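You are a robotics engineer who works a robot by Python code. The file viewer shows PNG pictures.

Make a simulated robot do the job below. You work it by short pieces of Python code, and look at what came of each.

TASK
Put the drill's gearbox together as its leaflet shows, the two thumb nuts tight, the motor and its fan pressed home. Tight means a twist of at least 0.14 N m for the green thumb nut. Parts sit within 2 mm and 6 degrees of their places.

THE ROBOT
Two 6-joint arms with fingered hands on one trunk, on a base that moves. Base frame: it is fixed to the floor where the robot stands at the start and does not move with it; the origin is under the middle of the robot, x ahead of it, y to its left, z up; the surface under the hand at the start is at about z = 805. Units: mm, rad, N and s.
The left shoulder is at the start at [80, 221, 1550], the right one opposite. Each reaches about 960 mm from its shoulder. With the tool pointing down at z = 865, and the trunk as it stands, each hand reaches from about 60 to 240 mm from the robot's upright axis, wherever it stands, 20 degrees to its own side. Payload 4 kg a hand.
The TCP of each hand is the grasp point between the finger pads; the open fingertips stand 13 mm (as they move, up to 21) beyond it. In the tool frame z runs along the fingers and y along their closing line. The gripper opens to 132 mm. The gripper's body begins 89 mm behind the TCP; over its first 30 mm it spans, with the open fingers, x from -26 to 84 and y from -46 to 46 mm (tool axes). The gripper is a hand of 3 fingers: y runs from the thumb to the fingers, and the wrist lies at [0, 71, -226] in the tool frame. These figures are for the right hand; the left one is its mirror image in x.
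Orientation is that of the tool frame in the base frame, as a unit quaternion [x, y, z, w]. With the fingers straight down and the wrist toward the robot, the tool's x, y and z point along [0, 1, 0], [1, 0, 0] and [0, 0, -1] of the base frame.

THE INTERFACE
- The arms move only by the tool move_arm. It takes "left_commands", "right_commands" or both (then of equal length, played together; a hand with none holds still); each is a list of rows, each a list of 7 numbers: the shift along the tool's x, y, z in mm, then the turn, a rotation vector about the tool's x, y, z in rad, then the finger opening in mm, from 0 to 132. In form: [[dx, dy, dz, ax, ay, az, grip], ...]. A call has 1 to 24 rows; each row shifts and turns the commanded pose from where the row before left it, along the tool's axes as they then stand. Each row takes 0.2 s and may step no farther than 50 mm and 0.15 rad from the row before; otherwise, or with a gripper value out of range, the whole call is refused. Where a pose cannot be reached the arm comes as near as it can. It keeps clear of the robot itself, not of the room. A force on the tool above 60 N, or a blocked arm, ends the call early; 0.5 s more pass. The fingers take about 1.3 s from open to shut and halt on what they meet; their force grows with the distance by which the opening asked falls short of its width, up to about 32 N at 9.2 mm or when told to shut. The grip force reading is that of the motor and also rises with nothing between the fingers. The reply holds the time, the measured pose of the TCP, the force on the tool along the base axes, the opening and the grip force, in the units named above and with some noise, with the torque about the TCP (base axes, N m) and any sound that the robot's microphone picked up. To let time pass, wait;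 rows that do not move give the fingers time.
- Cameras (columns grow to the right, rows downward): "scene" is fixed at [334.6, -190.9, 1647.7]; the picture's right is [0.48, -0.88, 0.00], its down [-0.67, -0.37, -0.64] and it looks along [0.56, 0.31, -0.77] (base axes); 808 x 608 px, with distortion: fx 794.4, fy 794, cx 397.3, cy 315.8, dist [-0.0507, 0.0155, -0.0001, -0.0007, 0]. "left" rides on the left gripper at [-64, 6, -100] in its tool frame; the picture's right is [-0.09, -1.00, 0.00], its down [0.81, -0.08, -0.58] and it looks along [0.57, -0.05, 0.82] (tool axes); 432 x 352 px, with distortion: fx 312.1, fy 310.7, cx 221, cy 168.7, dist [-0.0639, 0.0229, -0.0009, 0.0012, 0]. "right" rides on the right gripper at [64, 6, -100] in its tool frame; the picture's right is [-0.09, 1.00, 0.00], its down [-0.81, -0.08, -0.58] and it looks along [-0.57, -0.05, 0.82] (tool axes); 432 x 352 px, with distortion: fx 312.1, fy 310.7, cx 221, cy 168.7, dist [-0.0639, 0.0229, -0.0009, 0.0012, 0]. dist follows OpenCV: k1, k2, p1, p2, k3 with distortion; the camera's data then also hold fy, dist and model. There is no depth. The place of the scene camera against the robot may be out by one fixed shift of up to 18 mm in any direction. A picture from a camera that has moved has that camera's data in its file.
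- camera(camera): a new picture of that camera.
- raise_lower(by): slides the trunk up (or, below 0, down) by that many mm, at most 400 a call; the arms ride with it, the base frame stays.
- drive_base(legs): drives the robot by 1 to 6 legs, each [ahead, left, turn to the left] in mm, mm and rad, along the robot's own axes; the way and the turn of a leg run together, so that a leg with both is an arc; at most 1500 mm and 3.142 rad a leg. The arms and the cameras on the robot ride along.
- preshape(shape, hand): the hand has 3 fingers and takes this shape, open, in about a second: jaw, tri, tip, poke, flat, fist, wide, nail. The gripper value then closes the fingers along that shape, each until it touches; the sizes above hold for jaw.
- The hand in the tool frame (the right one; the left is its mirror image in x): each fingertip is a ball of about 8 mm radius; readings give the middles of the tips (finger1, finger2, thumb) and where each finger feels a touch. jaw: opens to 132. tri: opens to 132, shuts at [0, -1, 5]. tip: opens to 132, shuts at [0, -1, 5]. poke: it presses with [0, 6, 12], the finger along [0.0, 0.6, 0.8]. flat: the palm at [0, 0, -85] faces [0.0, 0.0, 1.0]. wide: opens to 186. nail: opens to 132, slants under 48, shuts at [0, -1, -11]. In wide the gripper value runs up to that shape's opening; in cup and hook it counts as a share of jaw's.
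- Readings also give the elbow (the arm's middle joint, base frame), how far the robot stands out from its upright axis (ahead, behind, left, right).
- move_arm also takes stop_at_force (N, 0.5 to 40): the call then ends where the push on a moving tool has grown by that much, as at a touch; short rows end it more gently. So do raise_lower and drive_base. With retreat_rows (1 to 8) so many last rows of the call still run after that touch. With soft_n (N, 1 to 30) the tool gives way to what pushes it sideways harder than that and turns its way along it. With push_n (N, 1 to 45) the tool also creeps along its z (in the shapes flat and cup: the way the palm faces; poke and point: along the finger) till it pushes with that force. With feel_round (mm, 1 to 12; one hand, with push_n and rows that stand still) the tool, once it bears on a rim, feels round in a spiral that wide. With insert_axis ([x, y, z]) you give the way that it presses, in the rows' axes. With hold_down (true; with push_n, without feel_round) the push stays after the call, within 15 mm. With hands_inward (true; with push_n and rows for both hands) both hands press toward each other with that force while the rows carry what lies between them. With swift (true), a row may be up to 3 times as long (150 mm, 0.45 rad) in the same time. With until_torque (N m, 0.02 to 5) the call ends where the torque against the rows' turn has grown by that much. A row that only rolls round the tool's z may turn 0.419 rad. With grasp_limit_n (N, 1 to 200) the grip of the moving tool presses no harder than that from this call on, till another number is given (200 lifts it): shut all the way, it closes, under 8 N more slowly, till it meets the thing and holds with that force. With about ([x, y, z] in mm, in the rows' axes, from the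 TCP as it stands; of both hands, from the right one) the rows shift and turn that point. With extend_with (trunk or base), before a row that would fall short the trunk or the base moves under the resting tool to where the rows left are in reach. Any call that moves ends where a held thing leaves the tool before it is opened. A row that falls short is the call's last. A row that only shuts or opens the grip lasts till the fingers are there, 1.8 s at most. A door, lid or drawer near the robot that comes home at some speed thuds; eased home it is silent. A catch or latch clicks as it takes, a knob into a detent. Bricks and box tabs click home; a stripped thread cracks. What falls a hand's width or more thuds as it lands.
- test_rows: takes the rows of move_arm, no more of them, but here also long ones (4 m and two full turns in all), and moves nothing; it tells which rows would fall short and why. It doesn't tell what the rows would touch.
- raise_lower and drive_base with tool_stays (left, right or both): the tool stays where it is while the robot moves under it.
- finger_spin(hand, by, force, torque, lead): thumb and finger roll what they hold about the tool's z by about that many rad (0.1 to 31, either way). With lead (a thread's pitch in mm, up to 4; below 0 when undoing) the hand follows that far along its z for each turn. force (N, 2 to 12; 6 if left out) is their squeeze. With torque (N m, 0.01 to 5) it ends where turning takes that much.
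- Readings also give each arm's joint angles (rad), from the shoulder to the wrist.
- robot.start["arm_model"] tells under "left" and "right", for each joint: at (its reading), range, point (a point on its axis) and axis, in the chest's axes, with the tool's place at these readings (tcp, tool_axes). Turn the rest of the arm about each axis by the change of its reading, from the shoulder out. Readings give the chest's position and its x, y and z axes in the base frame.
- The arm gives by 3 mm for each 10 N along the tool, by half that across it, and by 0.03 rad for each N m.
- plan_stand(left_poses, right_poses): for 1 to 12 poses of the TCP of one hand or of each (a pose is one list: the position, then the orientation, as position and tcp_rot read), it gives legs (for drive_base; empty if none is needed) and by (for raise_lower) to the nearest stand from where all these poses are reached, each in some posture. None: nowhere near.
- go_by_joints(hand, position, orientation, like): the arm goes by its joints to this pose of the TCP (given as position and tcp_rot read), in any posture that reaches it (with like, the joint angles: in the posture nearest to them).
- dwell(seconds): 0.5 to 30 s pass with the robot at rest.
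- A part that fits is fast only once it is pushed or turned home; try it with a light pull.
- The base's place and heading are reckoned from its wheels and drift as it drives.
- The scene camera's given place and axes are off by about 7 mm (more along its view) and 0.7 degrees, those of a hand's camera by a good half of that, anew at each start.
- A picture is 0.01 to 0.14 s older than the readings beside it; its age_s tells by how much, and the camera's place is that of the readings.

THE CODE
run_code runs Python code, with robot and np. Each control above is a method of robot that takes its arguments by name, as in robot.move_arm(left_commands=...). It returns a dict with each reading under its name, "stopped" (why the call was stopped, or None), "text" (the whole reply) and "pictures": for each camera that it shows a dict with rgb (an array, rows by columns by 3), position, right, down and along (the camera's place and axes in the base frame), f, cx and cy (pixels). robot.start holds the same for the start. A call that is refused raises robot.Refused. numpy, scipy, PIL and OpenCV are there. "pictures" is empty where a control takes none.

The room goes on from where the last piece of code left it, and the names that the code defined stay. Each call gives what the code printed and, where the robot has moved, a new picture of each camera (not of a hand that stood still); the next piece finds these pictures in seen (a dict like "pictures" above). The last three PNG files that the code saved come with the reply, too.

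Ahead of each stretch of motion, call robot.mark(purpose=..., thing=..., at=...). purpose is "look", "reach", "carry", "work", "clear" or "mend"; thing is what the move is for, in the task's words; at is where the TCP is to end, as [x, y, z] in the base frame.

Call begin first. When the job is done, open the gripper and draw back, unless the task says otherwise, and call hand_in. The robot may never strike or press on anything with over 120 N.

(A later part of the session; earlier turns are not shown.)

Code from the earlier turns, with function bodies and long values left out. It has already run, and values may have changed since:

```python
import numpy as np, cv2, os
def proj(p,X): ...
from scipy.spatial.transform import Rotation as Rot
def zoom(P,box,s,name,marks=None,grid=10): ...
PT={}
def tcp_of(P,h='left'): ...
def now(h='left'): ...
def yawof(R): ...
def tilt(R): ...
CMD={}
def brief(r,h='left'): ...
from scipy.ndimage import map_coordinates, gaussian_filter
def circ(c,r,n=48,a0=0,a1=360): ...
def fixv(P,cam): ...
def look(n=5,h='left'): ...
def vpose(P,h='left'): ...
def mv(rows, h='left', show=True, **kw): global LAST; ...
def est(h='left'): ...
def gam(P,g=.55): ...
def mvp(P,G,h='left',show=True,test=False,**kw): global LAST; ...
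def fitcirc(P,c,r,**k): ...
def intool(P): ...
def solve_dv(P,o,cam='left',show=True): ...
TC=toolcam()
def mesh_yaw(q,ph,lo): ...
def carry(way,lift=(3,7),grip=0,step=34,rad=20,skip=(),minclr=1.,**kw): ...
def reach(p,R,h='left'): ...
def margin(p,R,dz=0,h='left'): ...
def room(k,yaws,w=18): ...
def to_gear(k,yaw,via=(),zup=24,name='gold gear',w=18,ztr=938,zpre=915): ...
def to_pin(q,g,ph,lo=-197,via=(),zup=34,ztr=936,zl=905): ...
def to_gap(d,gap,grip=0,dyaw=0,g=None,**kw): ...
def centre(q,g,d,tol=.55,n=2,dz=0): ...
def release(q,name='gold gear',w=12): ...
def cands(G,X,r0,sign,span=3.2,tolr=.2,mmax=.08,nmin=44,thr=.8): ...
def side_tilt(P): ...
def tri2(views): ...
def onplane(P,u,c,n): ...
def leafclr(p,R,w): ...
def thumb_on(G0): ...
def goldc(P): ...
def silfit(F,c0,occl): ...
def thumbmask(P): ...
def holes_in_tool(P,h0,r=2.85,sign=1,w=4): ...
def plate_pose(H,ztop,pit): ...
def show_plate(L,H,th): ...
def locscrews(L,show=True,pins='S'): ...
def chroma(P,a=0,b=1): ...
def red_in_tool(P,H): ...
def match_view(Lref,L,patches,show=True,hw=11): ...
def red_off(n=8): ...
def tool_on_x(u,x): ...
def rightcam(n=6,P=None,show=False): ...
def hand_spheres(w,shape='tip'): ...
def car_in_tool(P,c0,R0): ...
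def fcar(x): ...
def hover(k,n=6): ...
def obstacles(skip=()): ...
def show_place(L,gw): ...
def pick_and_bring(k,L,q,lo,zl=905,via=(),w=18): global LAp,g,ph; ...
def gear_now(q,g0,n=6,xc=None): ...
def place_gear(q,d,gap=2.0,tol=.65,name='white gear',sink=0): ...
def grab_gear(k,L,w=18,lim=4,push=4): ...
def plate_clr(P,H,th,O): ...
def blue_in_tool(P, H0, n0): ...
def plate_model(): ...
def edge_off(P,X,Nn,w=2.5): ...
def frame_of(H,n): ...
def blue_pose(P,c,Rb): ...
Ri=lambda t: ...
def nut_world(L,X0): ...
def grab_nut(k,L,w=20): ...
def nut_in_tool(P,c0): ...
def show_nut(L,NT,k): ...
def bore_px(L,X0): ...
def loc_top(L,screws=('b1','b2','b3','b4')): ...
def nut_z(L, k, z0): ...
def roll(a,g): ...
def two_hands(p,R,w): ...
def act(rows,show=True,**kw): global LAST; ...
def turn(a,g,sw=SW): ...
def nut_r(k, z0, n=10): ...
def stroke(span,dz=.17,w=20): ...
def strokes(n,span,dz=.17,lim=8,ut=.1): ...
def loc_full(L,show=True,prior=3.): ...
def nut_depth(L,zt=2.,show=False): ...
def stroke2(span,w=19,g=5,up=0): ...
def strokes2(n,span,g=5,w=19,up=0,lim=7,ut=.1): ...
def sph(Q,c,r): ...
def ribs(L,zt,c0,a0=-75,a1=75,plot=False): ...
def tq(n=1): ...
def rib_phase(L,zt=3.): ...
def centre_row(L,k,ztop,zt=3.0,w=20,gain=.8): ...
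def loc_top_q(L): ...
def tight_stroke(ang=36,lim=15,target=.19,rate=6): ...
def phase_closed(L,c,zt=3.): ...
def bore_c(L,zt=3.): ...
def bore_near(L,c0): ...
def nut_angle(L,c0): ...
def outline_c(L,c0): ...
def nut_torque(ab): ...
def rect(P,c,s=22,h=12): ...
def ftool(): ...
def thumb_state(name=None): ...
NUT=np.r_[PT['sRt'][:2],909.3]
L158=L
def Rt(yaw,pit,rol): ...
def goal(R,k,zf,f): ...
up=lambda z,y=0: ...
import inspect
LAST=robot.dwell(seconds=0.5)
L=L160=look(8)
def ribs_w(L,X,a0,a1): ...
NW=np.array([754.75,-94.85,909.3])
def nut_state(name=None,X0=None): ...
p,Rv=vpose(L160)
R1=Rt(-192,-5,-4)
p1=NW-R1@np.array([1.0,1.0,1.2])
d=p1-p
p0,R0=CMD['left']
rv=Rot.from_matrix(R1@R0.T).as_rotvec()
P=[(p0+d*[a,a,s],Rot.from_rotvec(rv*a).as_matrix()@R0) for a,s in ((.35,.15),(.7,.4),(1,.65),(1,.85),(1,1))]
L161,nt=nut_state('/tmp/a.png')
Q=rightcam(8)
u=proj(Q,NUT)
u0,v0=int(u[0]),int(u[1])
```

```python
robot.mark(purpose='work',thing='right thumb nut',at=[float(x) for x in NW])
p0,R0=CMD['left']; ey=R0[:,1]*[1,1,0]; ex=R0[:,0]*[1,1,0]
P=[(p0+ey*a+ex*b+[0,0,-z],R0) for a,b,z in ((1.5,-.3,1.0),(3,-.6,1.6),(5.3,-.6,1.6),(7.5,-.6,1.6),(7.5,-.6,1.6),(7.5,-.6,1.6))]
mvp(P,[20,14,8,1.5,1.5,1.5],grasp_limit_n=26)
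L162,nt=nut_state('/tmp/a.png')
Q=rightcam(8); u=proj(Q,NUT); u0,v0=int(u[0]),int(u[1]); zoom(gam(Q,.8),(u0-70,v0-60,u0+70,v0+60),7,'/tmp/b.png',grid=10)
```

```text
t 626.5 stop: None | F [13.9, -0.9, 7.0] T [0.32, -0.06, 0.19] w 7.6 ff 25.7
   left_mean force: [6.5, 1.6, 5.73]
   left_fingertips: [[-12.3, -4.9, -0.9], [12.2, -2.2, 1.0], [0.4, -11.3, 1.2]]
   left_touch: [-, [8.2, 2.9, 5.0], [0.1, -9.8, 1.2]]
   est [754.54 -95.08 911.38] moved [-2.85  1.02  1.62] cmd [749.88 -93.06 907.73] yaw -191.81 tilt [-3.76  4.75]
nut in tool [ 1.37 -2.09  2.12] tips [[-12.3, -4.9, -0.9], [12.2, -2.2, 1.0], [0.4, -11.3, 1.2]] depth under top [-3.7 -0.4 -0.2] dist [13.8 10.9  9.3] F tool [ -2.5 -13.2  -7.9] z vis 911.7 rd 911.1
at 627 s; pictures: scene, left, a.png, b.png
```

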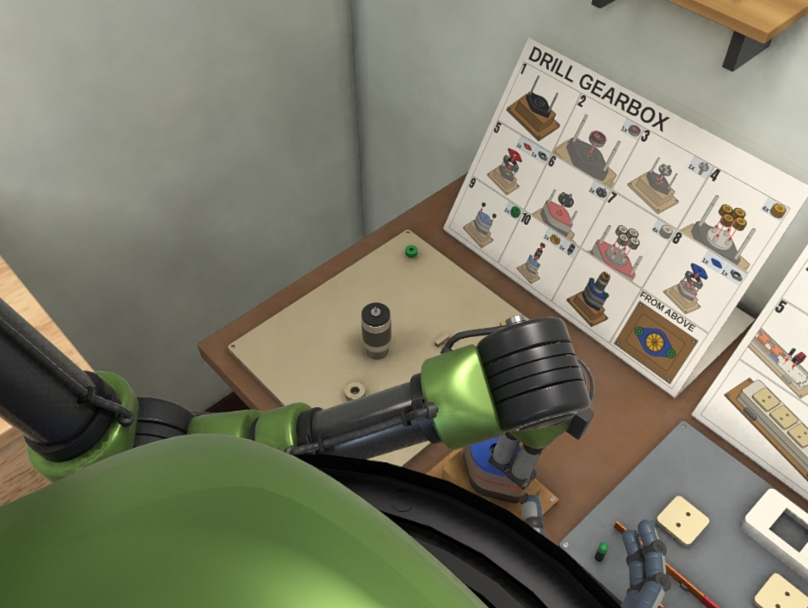

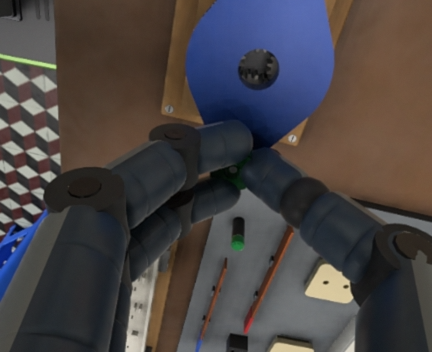

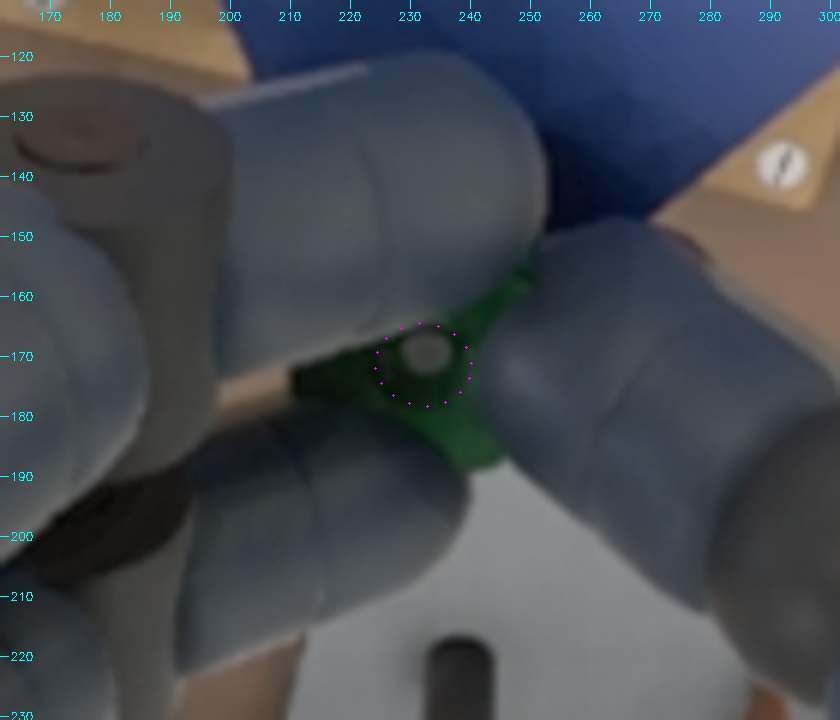

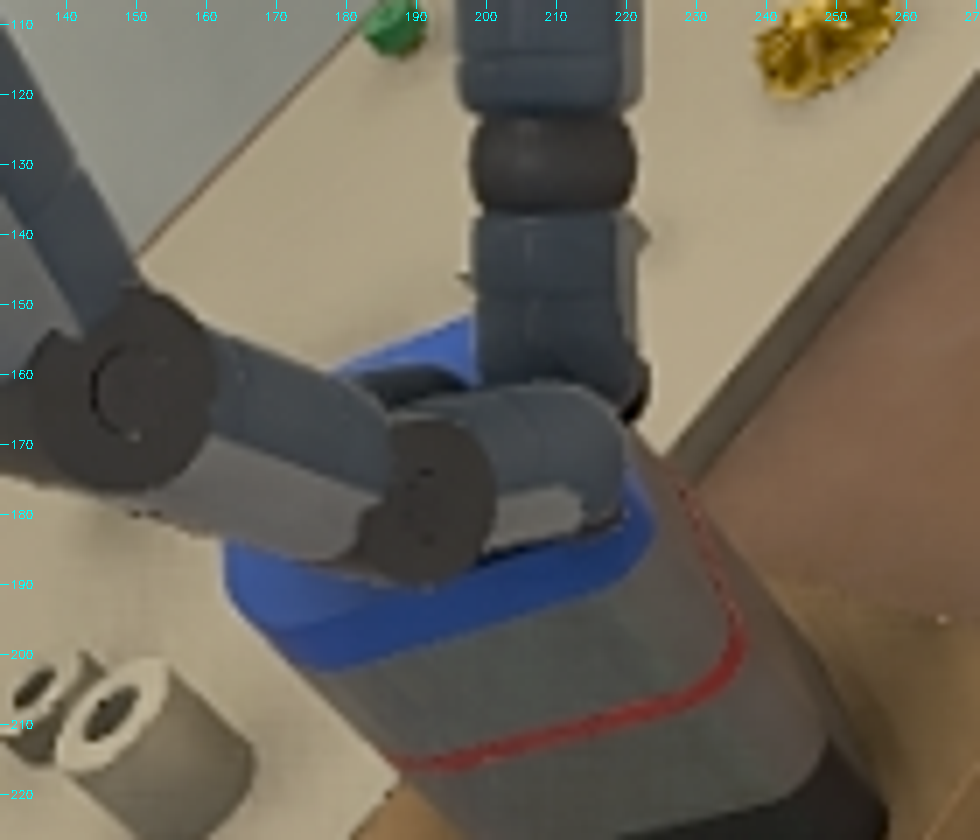

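```python
r=robot.camera(camera='left'); print(r['text']); 
LAST=robot.dwell(seconds=0.5); brief(LAST)
L163,nt=nut_state()
T=intool(L163); mk=[]
for t in L163['tips']:
    v=t-TC['position']; v/=np.linalg.norm(v); a=np.cross(v,[0,1,0]); a/=np.linalg.norm(a); b=np.cross(v,a)
    mk.append(proj(T,np.array([t+8*(np.cos(s)*a+np.sin(s)*b) for s in np.linspace(0,6.28,40)])))
zoom(gam(L163,.7),(140,100,340,240),5,'/tmp/a.png',grid=10,marks=mk)
T=intool(L161); mk=[]
for t in L161['tips']:
    v=t-TC['position']; v/=np.linalg.norm(v); a=np.cross(v,[0,1,0]); a/=np.linalg.norm(a); b=np.cross(v,a)
    mk.append(proj(T,np.array([t+8*(np.cos(s)*a+np.sin(s)*b) for s in np.linspace(0,6.28,40)])))
zoom(gam(L161,.7),(90,100,340,260),4,'/tmp/b.png',grid=10,marks=mk)
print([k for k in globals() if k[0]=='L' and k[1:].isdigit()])
```

```text
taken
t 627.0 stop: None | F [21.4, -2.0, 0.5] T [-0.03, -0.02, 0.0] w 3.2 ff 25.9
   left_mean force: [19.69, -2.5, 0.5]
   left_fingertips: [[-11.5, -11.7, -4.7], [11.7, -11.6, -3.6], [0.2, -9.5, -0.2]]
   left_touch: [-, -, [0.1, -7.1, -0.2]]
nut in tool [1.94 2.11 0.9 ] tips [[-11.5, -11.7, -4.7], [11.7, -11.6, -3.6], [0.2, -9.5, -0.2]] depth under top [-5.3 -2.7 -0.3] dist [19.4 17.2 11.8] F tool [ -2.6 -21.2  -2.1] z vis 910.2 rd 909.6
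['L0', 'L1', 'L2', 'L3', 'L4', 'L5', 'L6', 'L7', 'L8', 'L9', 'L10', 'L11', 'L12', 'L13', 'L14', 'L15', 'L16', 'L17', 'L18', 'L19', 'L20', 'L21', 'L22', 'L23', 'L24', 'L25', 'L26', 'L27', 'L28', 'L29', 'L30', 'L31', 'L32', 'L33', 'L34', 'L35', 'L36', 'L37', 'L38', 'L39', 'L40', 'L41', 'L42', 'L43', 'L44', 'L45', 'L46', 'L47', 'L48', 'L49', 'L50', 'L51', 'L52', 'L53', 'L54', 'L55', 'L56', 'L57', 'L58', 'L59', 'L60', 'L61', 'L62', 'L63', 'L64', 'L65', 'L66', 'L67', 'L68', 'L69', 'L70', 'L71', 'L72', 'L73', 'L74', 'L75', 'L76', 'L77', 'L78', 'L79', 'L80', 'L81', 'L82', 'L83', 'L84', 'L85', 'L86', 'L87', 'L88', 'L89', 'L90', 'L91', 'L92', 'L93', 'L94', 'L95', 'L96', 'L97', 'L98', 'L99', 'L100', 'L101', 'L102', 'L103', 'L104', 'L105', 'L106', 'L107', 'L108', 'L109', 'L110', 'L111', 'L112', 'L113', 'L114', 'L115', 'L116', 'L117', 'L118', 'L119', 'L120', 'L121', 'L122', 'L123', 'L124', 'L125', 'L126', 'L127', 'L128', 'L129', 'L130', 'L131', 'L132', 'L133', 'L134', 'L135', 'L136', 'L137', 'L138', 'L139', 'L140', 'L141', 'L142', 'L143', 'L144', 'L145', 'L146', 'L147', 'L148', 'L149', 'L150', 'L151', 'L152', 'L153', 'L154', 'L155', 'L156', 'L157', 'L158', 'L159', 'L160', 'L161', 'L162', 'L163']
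at 627 s; pictures: scene, left, a.png, b.png
```

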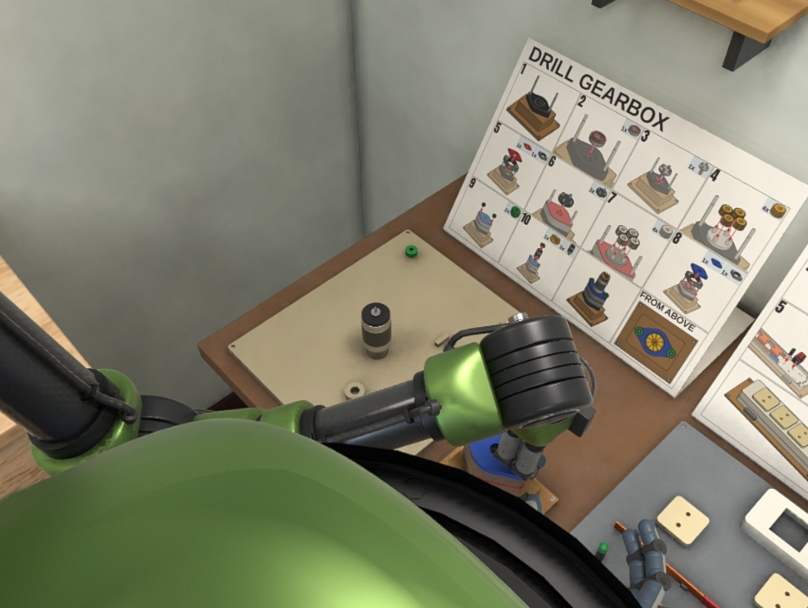

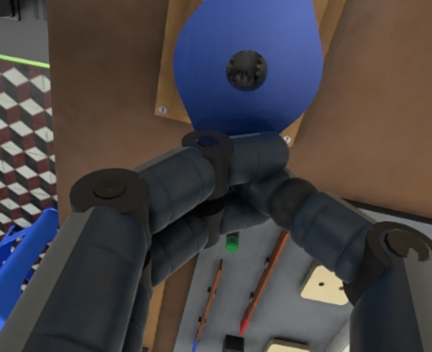

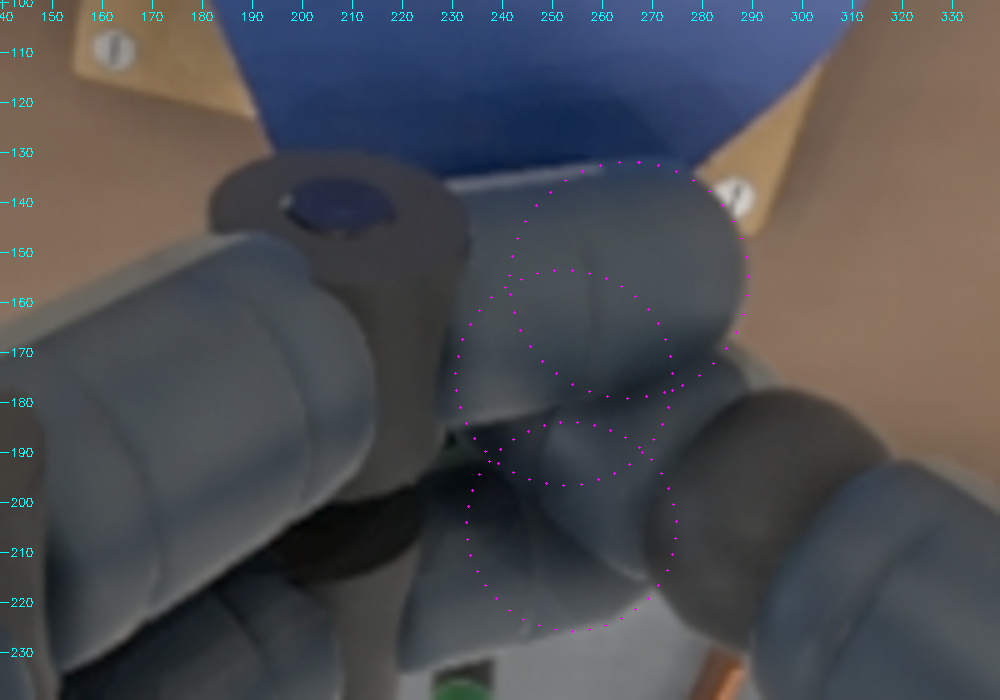

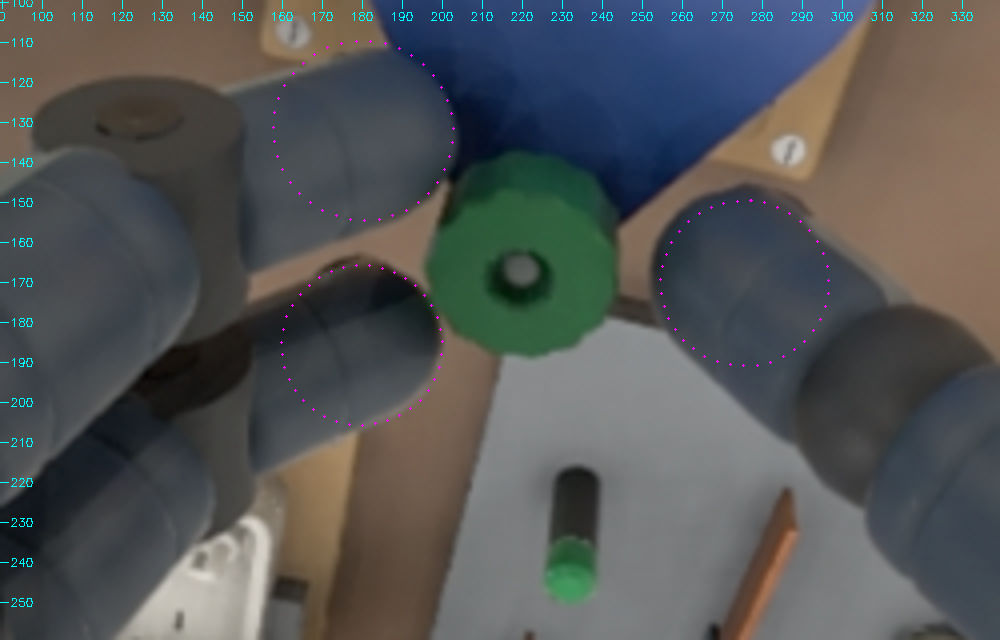

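```python
for i in range(132,164):
    P=globals().get('L%d'%i)
    if not isinstance(P,dict) or 'tips' not in P: continue
    p,Rv=vpose(P); nt=Rv.T@(NW-p); tw=p+P['tips']@Rv.T
    print(i,'yaw %.0f'%yawof(Rv),tilt(Rv),'z %.1f/%.1f'%(p[2],P['rd'][2]),'nut',np.round(nt,1),'tips',P['tips'].tolist(),'depth',np.round(909.3-tw[:,2],1),'d',np.round(np.linalg.norm(tw[:,:2]-NW[:2],axis=1),1))
```

```text
132 yaw -150 [-0.38  0.25] z 912.1/912.4 nut [-1.1  3.4  2.8] tips [[-12.8, 10.6, 3.3], [12.4, 9.4, 4.0], [-0.4, -10.9, 1.9]] depth [ 0.4  1.2 -0.9] d [13.7 14.8 14.3]
133 yaw -170 [-0.44  0.42] z 912.4/912.5 nut [-1.4  2.3  3.1] tips [[-11.9, 10.9, 5.0], [12.0, 7.4, 4.6], [0.7, -11.3, 3.0]] depth [1.8 1.6 0. ] d [13.6 14.4 13.8]
134 yaw -192 [-0.25  0.24] z 912.9/912.6 nut [-1.3  3.7  3.6] tips [[-11.4, 11.8, 4.5], [12.4, 4.7, 4.3], [0.1, -10.8, 1.8]] depth [ 0.8  0.7 -1.7] d [13.  13.7 14.5]
135 yaw -214 [-0.35  0.46] z 913.5/913.4 nut [-1.9  4.6  4.3] tips [[-12.4, 13.0, 4.6], [11.7, 1.8, 1.4], [0.3, -9.7, 2.8]] depth [ 0.2 -2.8 -1.3] d [13.5 13.9 14.5]
136 yaw -142 [-0.5   0.62] z 912.5/912.9 nut [-0.2  1.3  3.2] tips [[-12.2, 17.8, 4.9], [12.2, 18.3, 5.3], [-0.4, -18.9, 3.4]] depth [1.5 2.3 0.2] d [20.4 21.  20.2]
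137 yaw -142 [-0.67  0.57] z 909.4/909.3 nut [-0.5  5.   0.1] tips [[-11.8, 1.2, 1.8], [12.6, -2.2, 1.8], [-0.3, -7.2, -0.4]] depth [ 1.6  1.9 -0.4] d [11.9 14.9 12.2]
138 yaw -144 [-0.02  0.46] z 912.8/913.2 nut [-1.2  9.1  3.4] tips [[-12.1, -10.0, -2.9], [12.1, -13.6, -3.6], [-0.6, -1.4, -1.4]] depth [-6.5 -7.  -4.9] d [22.  26.3 10.5]
139 yaw -148 [-0.13  0.49] z 925.1/925.1 nut [-0.2  0.2 15.9] tips [[-12.1, 18.0, 5.4], [11.3, 18.7, 4.3], [-0.6, -19.9, 3.8]] depth [-10.5 -11.4 -12.1] d [21.4 21.9 20.1]
140 yaw -144 [0.01 0.52] z 914.8/914.6 nut [-2.2  2.7  5.5] tips [[-12.1, 18.0, 5.4], [11.3, 18.7, 4.3], [0.5, -18.7, 3.4]] depth [-0.1 -1.1 -2.2] d [18.2 21.  21.5]
141 yaw -172 [-0.07  0.45] z 913.1/914.2 nut [0.4 2.5 3.8] tips [[-12.0, 16.9, 4.6], [11.6, 13.0, 3.5], [0.0, -15.8, 4.1]] depth [ 0.7 -0.2  0.3] d [19.  15.4 18.3]
142 yaw -208 [-0.1   0.38] z 914.0/913.6 nut [-0.1  4.   4.7] tips [[-12.1, 18.0, 6.6], [11.9, 17.6, 4.9], [1.1, -19.1, 4.4]] depth [ 1.8  0.2 -0.2] d [18.4 18.2 23.1]
143 yaw -150 [0.09 0.03] z 912.4/913.2 nut [0.9 3.1 3.1] tips [[-12.1, 18.0, 6.6], [11.9, 17.6, 4.9], [1.1, -19.1, 4.4]] depth [3.5 1.8 1.3] d [19.8 18.3 22.2]
144 yaw -196 [-0.12 -0.06] z 913.1/913.6 nut [-2.3  0.7  3.8] tips [[-13.1, 16.1, 6.4], [12.2, 4.3, 3.1], [0.8, -16.0, 3.7]] depth [ 2.6 -0.7 -0.1] d [18.8 14.9 17. ]
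145 yaw -144 [0.03 0.01] z 912.3/911.8 nut [-1.5  0.9  3. ] tips [[-11.7, 18.8, 5.1], [12.2, 19.3, 5.1], [0.7, -20.7, 4.3]] depth [2.1 2.1 1.3] d [20.6 22.9 21.7]
146 yaw -144 [-0.02  0.14] z 911.4/912.0 nut [-5.2  3.5  2.1] tips [[-12.1, 15.3, 3.8], [11.1, -0.4, -1.0], [0.1, -11.4, 1.4]] depth [ 1.7 -3.1 -0.7] d [13.6 16.8 15.9]
147 yaw -177 [-0.25  0.5 ] z 911.7/911.2 nut [-3.6  4.3  2.5] tips [[-12.2, 14.9, 4.2], [12.1, -2.6, -0.8], [0.6, -10.8, 1.5]] depth [ 1.6 -3.1 -0.9] d [13.7 17.2 15.7]
148 yaw -166 [-0.    0.18] z 911.5/911.8 nut [-5.2  0.9  2.3] tips [[-11.8, 20.3, 4.6], [11.4, 20.0, 4.5], [0.5, -22.1, 4.1]] depth [2.3 2.3 1.9] d [20.5 25.3 23.7]
149 yaw -166 [0.1  0.17] z 907.9/907.3 nut [-10.2   3.2  -1.4] tips [[-12.2, 16.0, 3.8], [12.4, -4.3, -0.9], [0.3, -9.0, 1.6]] depth [5.2 0.5 3. ] d [13.  23.8 16.1]
150 yaw -201 [-0.15 -0.18] z 908.9/909.3 nut [-13.9  -1.3  -0.5] tips [[-11.6, 10.0, 3.0], [11.9, -4.5, -1.3], [0.2, 2.2, -2.2]] depth [ 3.5 -0.9 -1.8] d [11.6 26.  14.5]
151 yaw -201 [-0.05  0.01] z 912.4/912.2 nut [-15.1  -2.4   3.1] tips [[-12.2, 28.8, 5.3], [11.7, 28.9, 5.5], [0.0, -30.0, 4.3]] depth [2.2 2.4 1.3] d [31.3 41.2 31.5]
152 yaw -201 [-0.04  0.14] z 908.5/909.7 nut [ -1.1 -16.7  -0.8] tips [[-12.2, 28.8, 5.3], [11.7, 28.9, 5.5], [0.2, -31.6, 4.1]] depth [6.  6.2 4.9] d [46.9 47.4 14.9]
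153 yaw -201 [ 0.73 -0.41] z 909.7/910.3 nut [ -1.4 -21.7   0.7] tips [[-12.2, 28.8, 5.3], [11.7, 28.9, 5.5], [0.2, -35.5, 5.2]] depth [5.3 5.5 4.3] d [51.5 52.2 14. ]
154 yaw -201 [ 0.1  -0.39] z 913.7/914.3 nut [-12.3 -25.8   4.5] tips [[-12.2, 28.8, 5.3], [11.7, 28.9, 5.5], [-0.8, -14.4, 0.3]] depth [ 1.1  1.1 -4.2] d [54.6 59.8 16.2]
155 yaw -163 [-3.53 -1.27] z 929.2/929.5 nut [-5.9  1.8 20. ] tips [[-11.8, 21.3, 6.5], [11.8, 20.8, 4.5], [-0.5, -22.6, 4.5]] depth [-14.8 -16.8 -13.9] d [19.5 25.1 26. ]
156 yaw -163 [-3.54 -1.5 ] z 908.3/907.8 nut [-4.6  2.2 -0.9] tips [[-12.2, 19.6, 4.7], [11.5, 20.8, 5.1], [-0.1, -20.3, 3.8]] depth [4.5 4.6 6.2] d [19.3 24.9 22.6]
157 yaw -191 [-4.18 -0.55] z 909.4/909.3 nut [-1.2 -1.7 -0. ] tips [[-11.6, -3.3, 1.3], [11.3, -11.2, -3.7], [-0.4, 13.1, -5.8]] depth [ 1.7 -3.3 -6.8] d [10.5 15.7 14.4]
158 yaw -192 [-4.08 -1.22] z 925.0/924.4 nut [-5.8  0.7 15.6] tips [[-12.3, 20.0, 5.1], [12.5, 20.2, 4.8], [-0.4, -20.6, 4.1]] depth [-11.5 -12.7 -10.2] d [19.8 25.9 22.6]
159 yaw -184 [-4.51  5.46] z 912.7/910.2 nut [-1.6  2.1  3.7] tips [[-11.8, 18.6, 4.1], [11.9, 17.8, 6.5], [0.4, -20.2, 3.9]] depth [-2.   2.6  2.2] d [19.3 20.8 22.2]
160 yaw -184 [-4.7   5.65] z 921.8/919.7 nut [ 1.4  1.4 12.6] tips [[-11.7, 21.3, 5.6], [11.9, 21.1, 4.8], [0.1, -21.4, 3.1]] depth [-9.9 -8.5 -7.5] d [22.8 22.1 23.6]
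161 yaw -192 [-4.17  4.8 ] z 910.8/909.9 nut [0.6 2.8 1.7] tips [[-12.2, 17.9, 5.1], [11.8, 17.4, 4.6], [0.5, -19.0, 4.6]] depth [1.2 2.4 4.8] d [20.  18.5 21.5]
162 yaw -192 [-3.82  4.58] z 911.7/911.1 nut [ 1.4 -2.1  2.1] tips [[-12.3, -4.9, -0.9], [12.2, -2.2, 1.0], [0.4, -11.3, 1.2]] depth [-3.7 -0.4 -0.2] d [13.8 10.9  9.3]
163 yaw -192 [-3.85  4.58] z 910.2/909.6 nut [1.9 2.1 0.9] tips [[-11.5, -11.7, -4.7], [11.7, -11.6, -3.6], [0.2, -9.5, -0.2]] depth [-5.3 -2.7 -0.3] d [19.4 17.2 11.8]
at 627 s; pictures: none, as the robot has not moved
```

```python
robot.mark(purpose='mend',thing='right thumb nut',at=[759,-90,926])
p0,R0=CMD['left']; ey=R0[:,1]*[1,1,0]; ex=R0[:,0]*[1,1,0]
P=[(p0+ey*a+[0,0,z],R0) for a,z in ((-6,4),(-7.5,10),(-7.5,16),(-7.5,17.5))]
mvp(P,1.5,grasp_limit_n=3)
if np.abs(LAST['left_contact_force']).max()<4 and not LAST['stopped']:
    off=np.array(LAST['left_position'])-est()
    R1=Rt(-168,0,-5); p1=NW+[0,0,13.5]-R1@np.array([6.0,0,2.]); p1[:2]+=[1.0,-1.0]
    p0,R0=CMD['left']; rv=Rot.from_matrix(R1@R0.T).as_rotvec()
    P=[(p0+(p1-p0)*a,Rot.from_rotvec(rv*a).as_matrix()@R0) for a in (.12,.35,.62,.86,1,1)]
    mvp(P,24,test=True)
    L164,nt=nut_state('/tmp/a.png'); X=nut_world(L164,NW); print(ribs_w(L164,X,170,330), ribs_w(L164,X,190,320)); rib_phase(L164,nt[2])
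```

```text
t 628.6 stop: stopped in row 4 (left hand): the held thing left the tool; the commanded pose is now the measured one | F [0.9, 0.3, -0.1] T [0.01, 0.01, -0.03] w 0.0 ff 3.5
   left_fingertips: [[-11.6, 1.2, 4.3], [11.4, 0.6, 3.9], [-0.4, -10.7, 2.7]]
   stopped in row 4 (left hand): the held thing left the tool; the commanded pose is now the measured one
   est [756.21 -94.91 925.54] moved [-1.02 -0.   15.72] cmd [756.21 -94.91 925.54] yaw -191.93 tilt [-4.15  5.04]
at 629 s; pictures: scene, left
```

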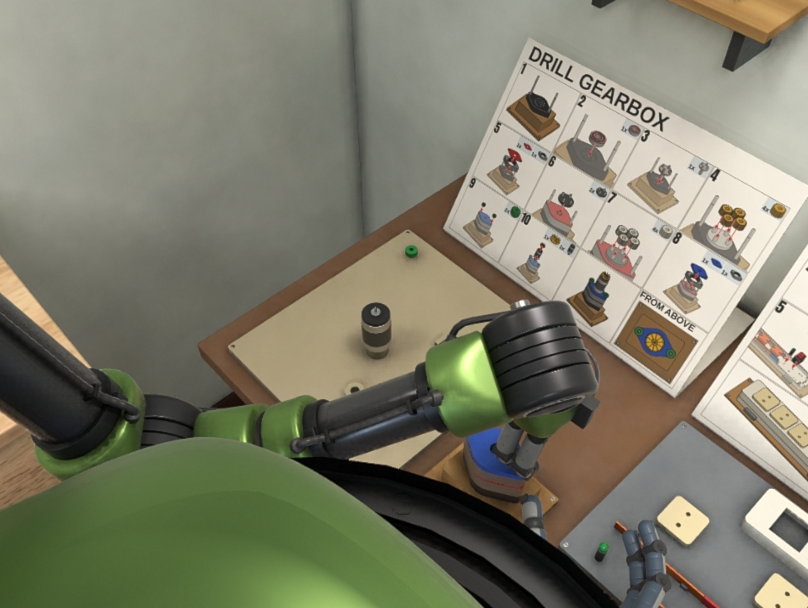

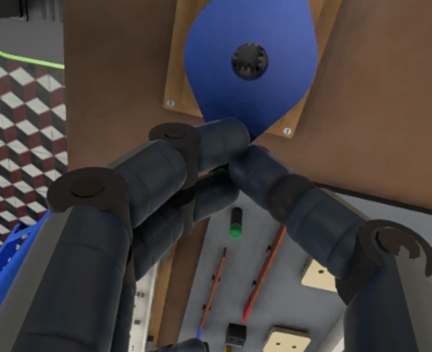

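```python
robot.mark(purpose='reach',thing='right thumb nut',at=[755,-89,921])
R1=Rt(-168,0,-5); p1=NW+[0,0,11]-R1@np.array([6.0,0,2.]); p1[:2]+=[1.0,-1.0]; print(p1)
p0,R0=CMD['left']; rv=Rot.from_matrix(R1@R0.T).as_rotvec()
P=[(p0+(p1-p0)*[a,a,s],Rot.from_rotvec(rv*a).as_matrix()@R0) for a,s in ((.12,0),(.35,0),(.62,.2),(.86,.6),(1,1))]
mvp(P,24,test=True)
L164,nt=nut_state('/tmp/a.png'); X=nut_world(L164,NW); print(ribs_w(L164,X,170,330), ribs_w(L164,X,190,320)); rib_phase(L164,nt[2])
```

```text
[754.54 -90.17 922.82]
t 630.1 stop: None | F [-0.6, -0.9, 0.3] T [0.04, -0.01, -0.01] w 22.2 ff 0.0
   left_fingertips: [[-12.1, 20.3, 6.0], [12.4, 19.5, 4.7], [0.5, -21.2, 4.5]]
   est [755.23 -90.25 921.33] moved [-0.98  4.66 -4.21] cmd [754.54 -90.17 922.82] yaw -168.27 tilt [-0.86  4.76]
nut in tool [ 6.49  1.47 11.59] tips [[-12.1, 20.3, 6.0], [12.4, 19.5, 4.7], [0.5, -21.2, 4.5]] depth under top [-7.1 -6.4 -7.6] dist [26.1 19.2 23.3] F tool [ 0.7  0.8 -0.4] z vis 921.4 rd 921.2
  nut [754.93 -94.46 909.3 ] [ 3.14  0.08 46.  ]
(0.1, 8.9, 107) (0.106, 9.1, 87)
  centre [ 1.3   1.99 11.59] amp 0.052 phase 5.1 yaw -168.3 nut angle mod 25.7: 19.1
at 630 s; pictures: scene, left, a.png
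```

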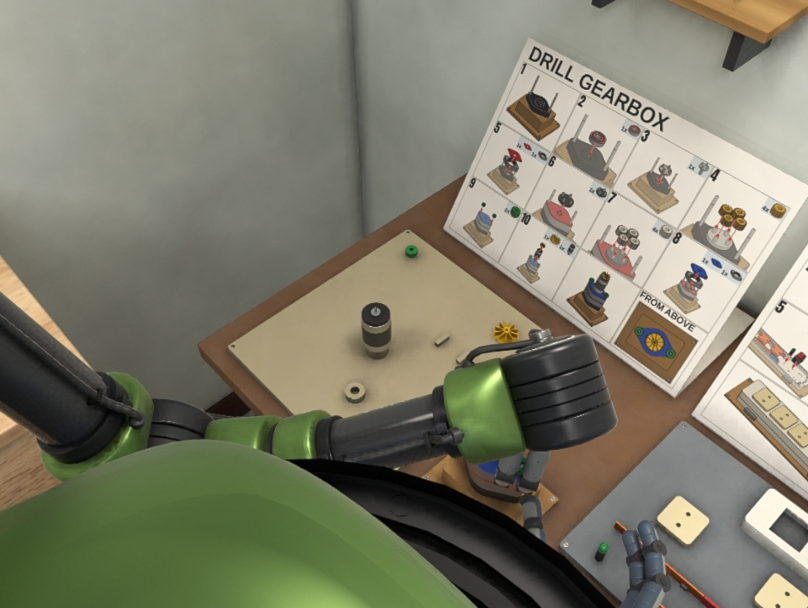

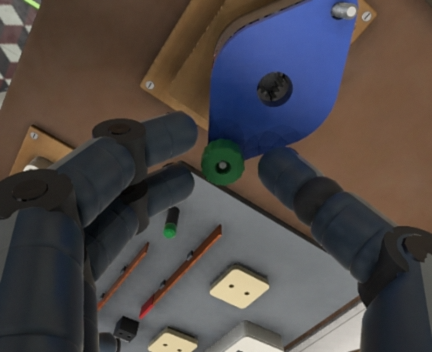

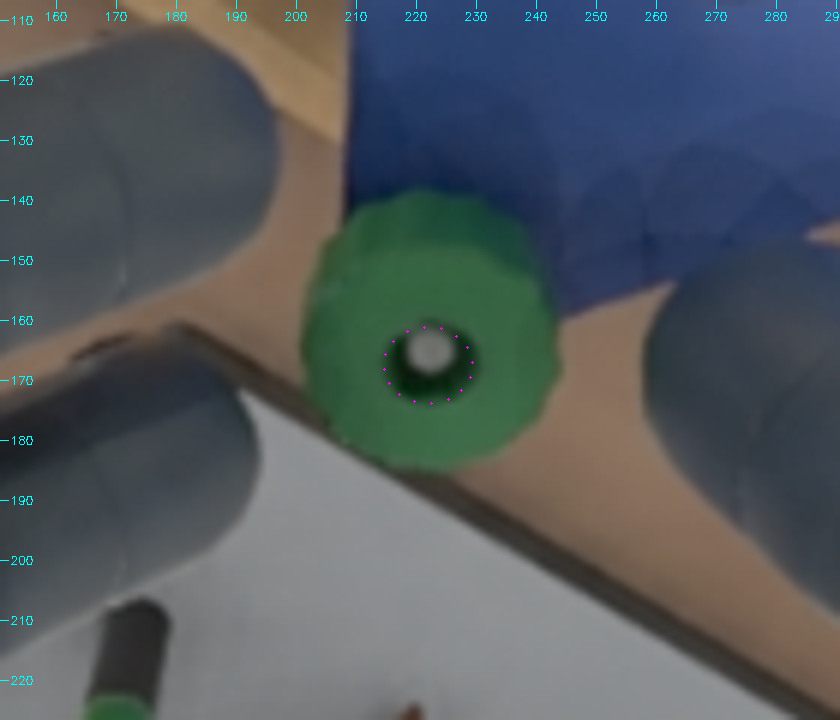

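```python
NW=np.array([754.85,-94.65,909.3])
p,Rv=vpose(L164); p1=NW-Rv@np.array([6.0,1.5,1.3]); d=p1-p; print(d)
robot.mark(purpose='reach',thing='right thumb nut',at=[float(x) for x in p1])
mv([((d[0]*.5,d[1]*.5,d[2]*.35),24),((d[0]*.5,d[1]*.5,d[2]*.35),24),((0,0,d[2]*.2),24),((0,0,d[2]*.1),24)],stop_at_force=3)
L165,nt=nut_state('/tmp/a.png')
Q=rightcam(8); u=proj(Q,NUT); u0,v0=int(u[0]),int(u[1]); zoom(gam(Q,.8),(u0-70,v0-60,u0+70,v0+60),7,'/tmp/b.png',grid=10)
```

```text
[  0.06   0.55 -10.29]
t 631.2 stop: None | F [0.5, -0.2, 3.0] T [0.04, -0.1, -0.01] w 22.3 ff 0.1
   left_fingertips: [[-12.1, 20.3, 6.0], [12.4, 19.5, 4.7], [0.5, -21.2, 4.5]]
   est [755.34 -90.43 912.41] moved [ 0.11 -0.18 -8.92] cmd [754.6  -89.63 912.52] yaw -168.20
nut in tool [ 4.35  1.27 -0.69] tips [[-12.1, 20.3, 6.0], [12.4, 19.5, 4.7], [0.5, -21.2, 4.5]] depth under top [5.3 6.1 4.7] dist [25.5 19.7 22.9] F tool [ 0.  -0.5 -3. ] z vis 909.0 rd 912.9
at 631 s; pictures: scene, left, a.png, b.png
```

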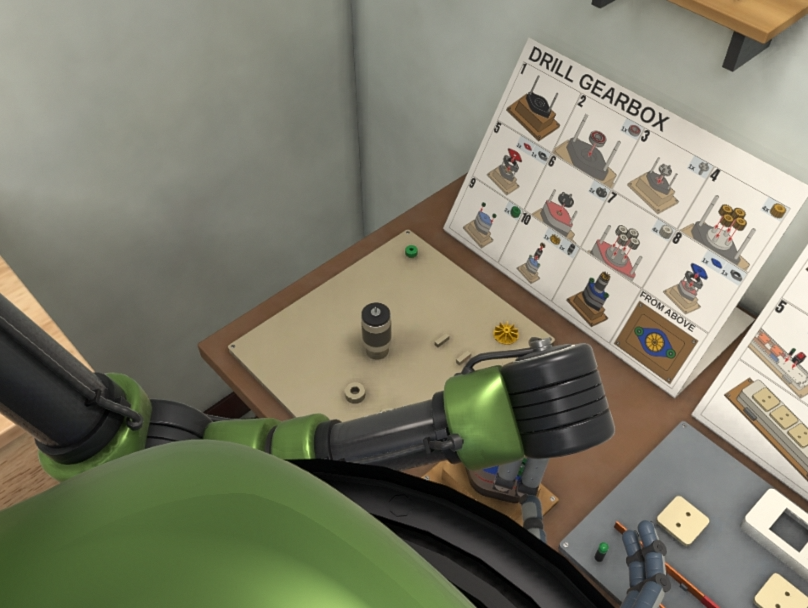

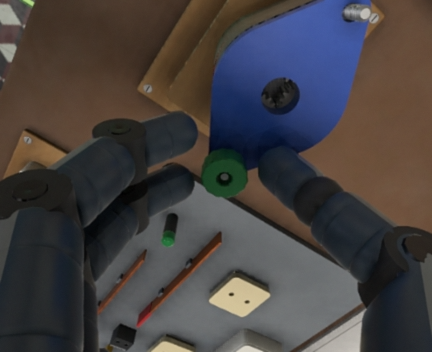

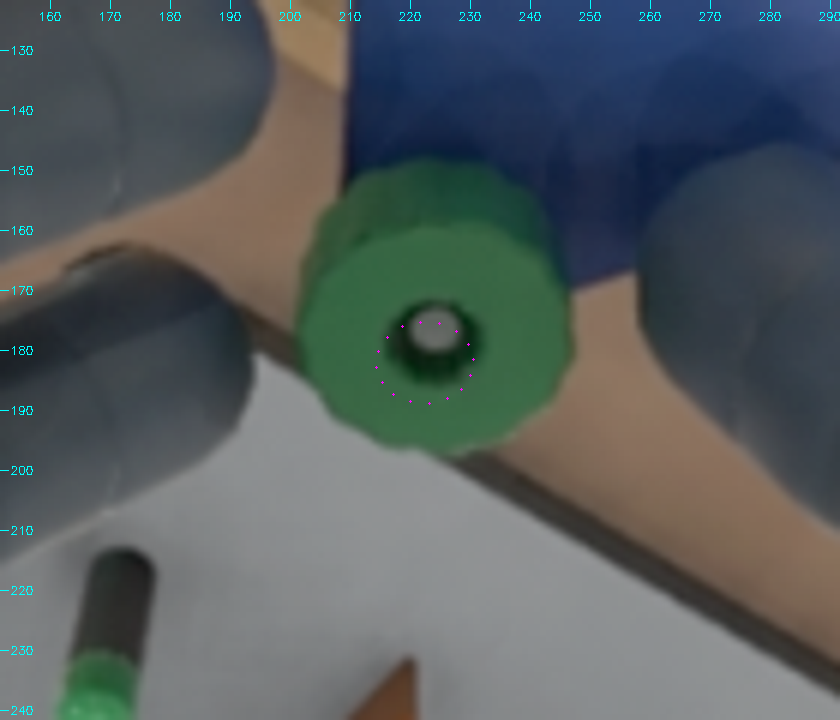

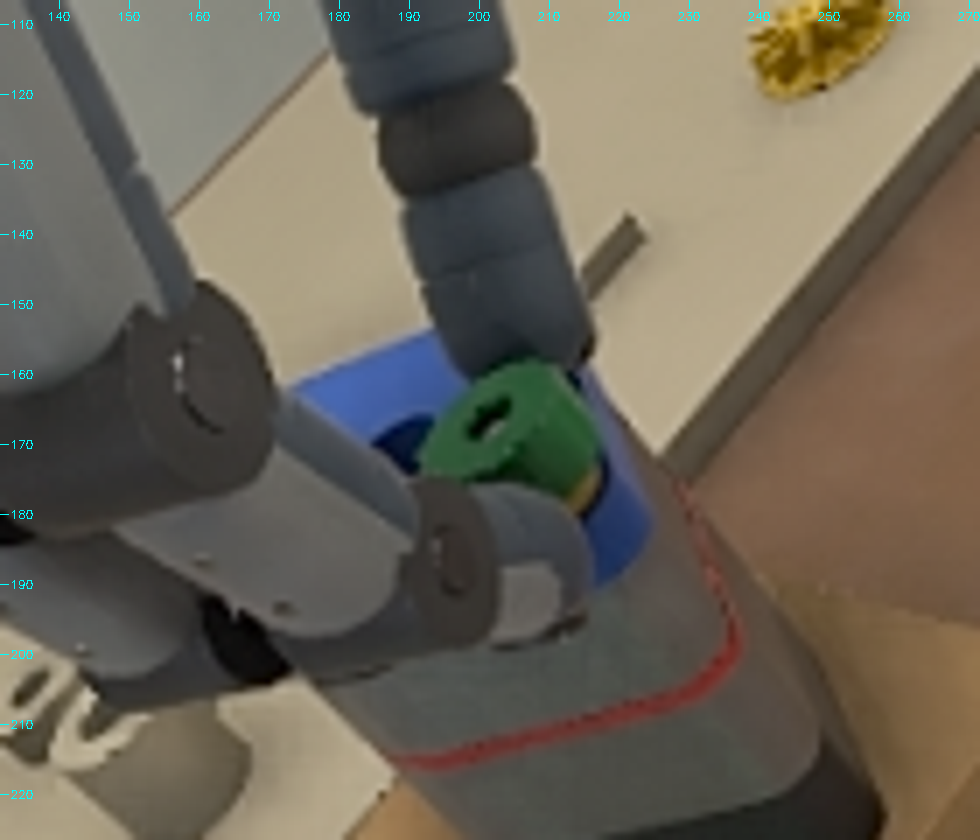

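```python
def nut_tool(L,c0,zs=None):
    # nut top centre in the tool frame: direction from its bore, distance from the height of the hand
    T=gam(intool(L),.7); best=None
    for dx in (0,-1.5,1.5):
        for dy in (0,-1.5,1.5):
            c,r,m,e=fitcirc(T,np.array(c0,float)+[dx,dy,0],3.05,w=3,sign=1,thr=1.5,it=3); sc=m+abs(r-3.05)*.3+(48-len(e))*.004
            if best is None or sc<best[0]: best=(sc,c,r,m)
    return best[1],best[2],best[3]
L=look(8)
for z in (1,2,3,4): 
    c,r,m=nut_tool(L,[5.5+(z-2)*.7,1.3,z]); print(z,np.round(c,2),round(r,2),round(m,2),np.round(outline_c(L,c),2))
u=proj(intool(L),c)
PT['nutR']=NW.copy()
o={'nutR':tuple(u)}
G=gam(fixv(L,'left'),.7); c2,r2,m2,e2=fitcirc(G,PT['bore'],7.1,w=3,sign=1,thr=1.,it=3); print(c2,r2,m2); o['bore']=tuple(proj(G,c2))
for k in ('b1','b2','b3','b4'):
    uu=proj(G,PT[k]); 
    if 5<uu[0]<427 and 5<uu[1]<347:
        cc,r,m,e=fitcirc(G,PT[k],2.85,w=2.5,sign=-1,thr=1.5,it=3); print(k,uu,cc-PT[k],r,m,len(e))
solve_dv(L,o); p,Rv=vpose(L); print(Rv.T@(NW-p))
zoom(gam(fixv(L,'left'),.7),(120,0,400,220),3.5,'/tmp/a.png',grid=20,marks=[proj(fixv(L,'left'),circ(PT[k],r,16)) for k,r in (('b1',2.85),('b2',2.85),('b3',2.85),('b4',2.85),('bore',7.1),('nutR',3.05),('sLt',2))])
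```

```text
1 [3.64 0.75 1.  ] 3.07 0.11 [4.03 0.55 1.  ]
2 [4.37 0.66 2.  ] 3.11 0.12 [4.9  0.46 2.  ]
3 [5.11 0.58 3.  ] 3.14 0.11 [5.76 0.36 3.  ]
4 [5.85 0.5  4.  ] 3.18 0.12 [6.62 0.26 4.  ]
[767.66 -61.77 895.9 ] 7.233072984133647 0.03931197596134117
b2 [370.97  17.88] [1.51 0.5  0.  ] 2.8661611896769137 0.07631344841148024 48
b3 [248.43 157.22] [0.56 1.18 0.  ] 3.7813595609998596 0.10361772957476933 25
b4 [144.42  87.88] [0.14 0.25 0.  ] 4.385591661339007 0.29267616762159543 48
loc ['nutR', 'bore'] dv-prior [-1.16  1.1   0.84] [0.   0.03 0.03] res 0.56 tcp [754.17 -89.33 913.25]
[5.67 0.44 3.47]
at 631 s; pictures: a.png
```

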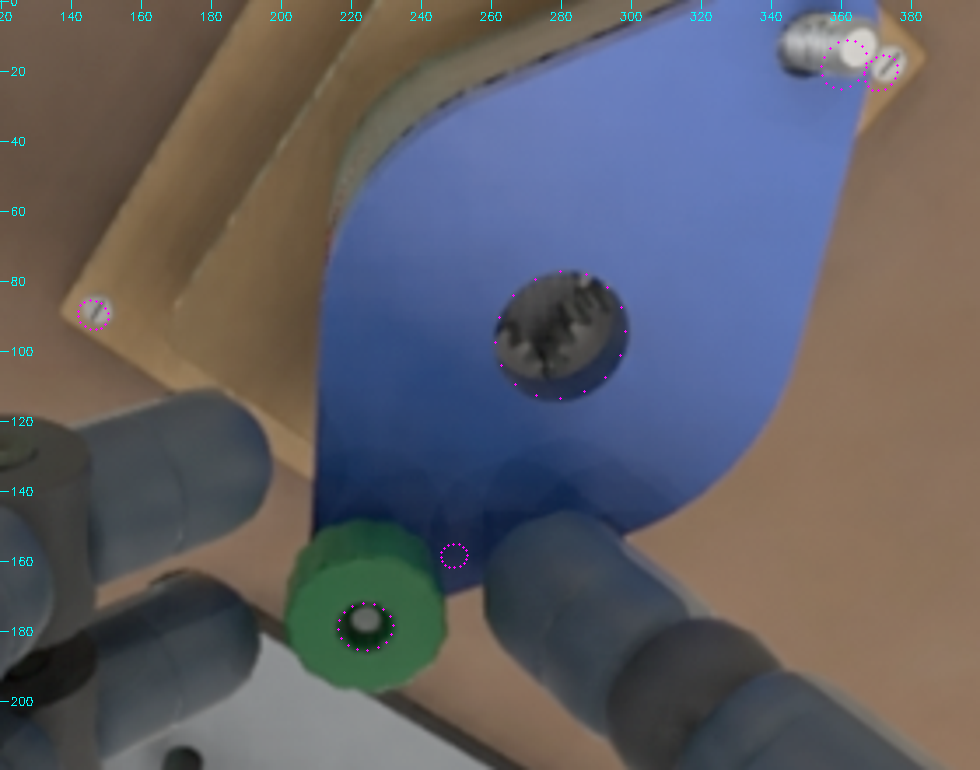

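```python
def nut_state2(name=None,k='nutR',c0=(5.5,1,2)):
    L=look(8); p,Rv=vpose(L); X=PT[k]; nt=Rv.T@(X-p)
    G=gam(fixv(L,'left'),.7); best=None
    for dx in (0,-2,2):
        for dy in (0,-2,2):
            c2,r2,m2,e2=fitcirc(G,PT['bore']+[dx,dy,0],7.15,w=3,sign=1,thr=1.,it=3); sc=m2+abs(r2-7.2)*.3+(48-len(e2))*.004
            if best is None or sc<best[0]: best=(sc,c2)
    o={'bore':tuple(proj(G,best[1]))}; solve_dv(L,o,show=False); p,Rv=vpose(L); nt=Rv.T@(X-p)
    c,r,m=nut_tool(L,nt)
    if m<.2 and abs(r-3.1)<.3 and np.linalg.norm(c-nt)<2.5: o[k]=tuple(proj(intool(L),c)); solve_dv(L,o,show=False)
    p,Rv=vpose(L); nt=Rv.T@(X-p); tips=L['tips']; tw=p+tips@Rv.T; R=tcp_of(L,'left')[1]
    print(list(o),'nut in tool',np.round(nt,2),'tips',tips.tolist(),'depth',np.round(X[2]-tw[:,2],1),'dist',np.round(np.linalg.norm(tw[:,:2]-X[:2],axis=1),1),'F tool',np.round(R.T@np.array(LAST['left_contact_force']),1),'z vis %.1f rd %.1f'%(p[2],L['rd'][2]))
    T=np.array(LAST['left_ft_torque'])-np.cross(R@nt/1000,LAST['left_contact_force']); print('twist about the nut %.3f'%T[2])
    if name:
        u=proj(fixv(L,'left'),X); u0,v0=int(u[0]),int(u[1]); zoom(gam(L,.7),(u0-70,v0-60,min(432,u0+70),v0+60),6,name,grid=10,marks=[proj(fixv(L,'left'),circ(X,3.03,16))])
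    return L,nt
robot.mark(purpose='work',thing='right thumb nut',at=[755,-90,911])
R0=CMD['left'][1]; ey=R0[:,1]*[1,1,0]; ex=R0[:,0]*[1,1,0]; d=-ey*.7-ex*.2
mv([((d[0],d[1],-1.6),24),((0,0,0),0),((0,0,0),0),((0,0,0),0),((0,0,0),0)],grasp_limit_n=18)
L166,nt=nut_state2('/tmp/a.png')
```

```text
t 633.1 stop: None | F [4.2, -5.4, 8.1] T [-0.03, -0.07, -0.02] w 4.6 ff 18.4
   left_mean force: [1.47, -4.54, 5.98]
   left_fingertips: [[-12.0, -5.7, -0.3], [11.8, 7.9, 5.3], [0.9, -7.1, 0.0]]
   left_touch: [-, [9.9, 6.9, 6.5], [-0.2, -5.6, 4.3]]
   est [756.85 -92.83 913.62] moved [ 1.51 -2.4   1.21] cmd [755.25 -89.28 910.92] yaw -168.27
['bore', 'nutR'] nut in tool [3.74 2.22 6.19] tips [[-12.0, -5.7, -0.3], [11.8, 7.9, 5.3], [0.9, -7.1, 0.0]] depth [-7.8 -0.2 -6.5] dist [17.1  9.9  9.6] F tool [ 5.5 -3.1 -8.5] z vis 915.8 rd 913.8
twist about the nut -0.043
at 633 s; pictures: scene, left, a.png
```

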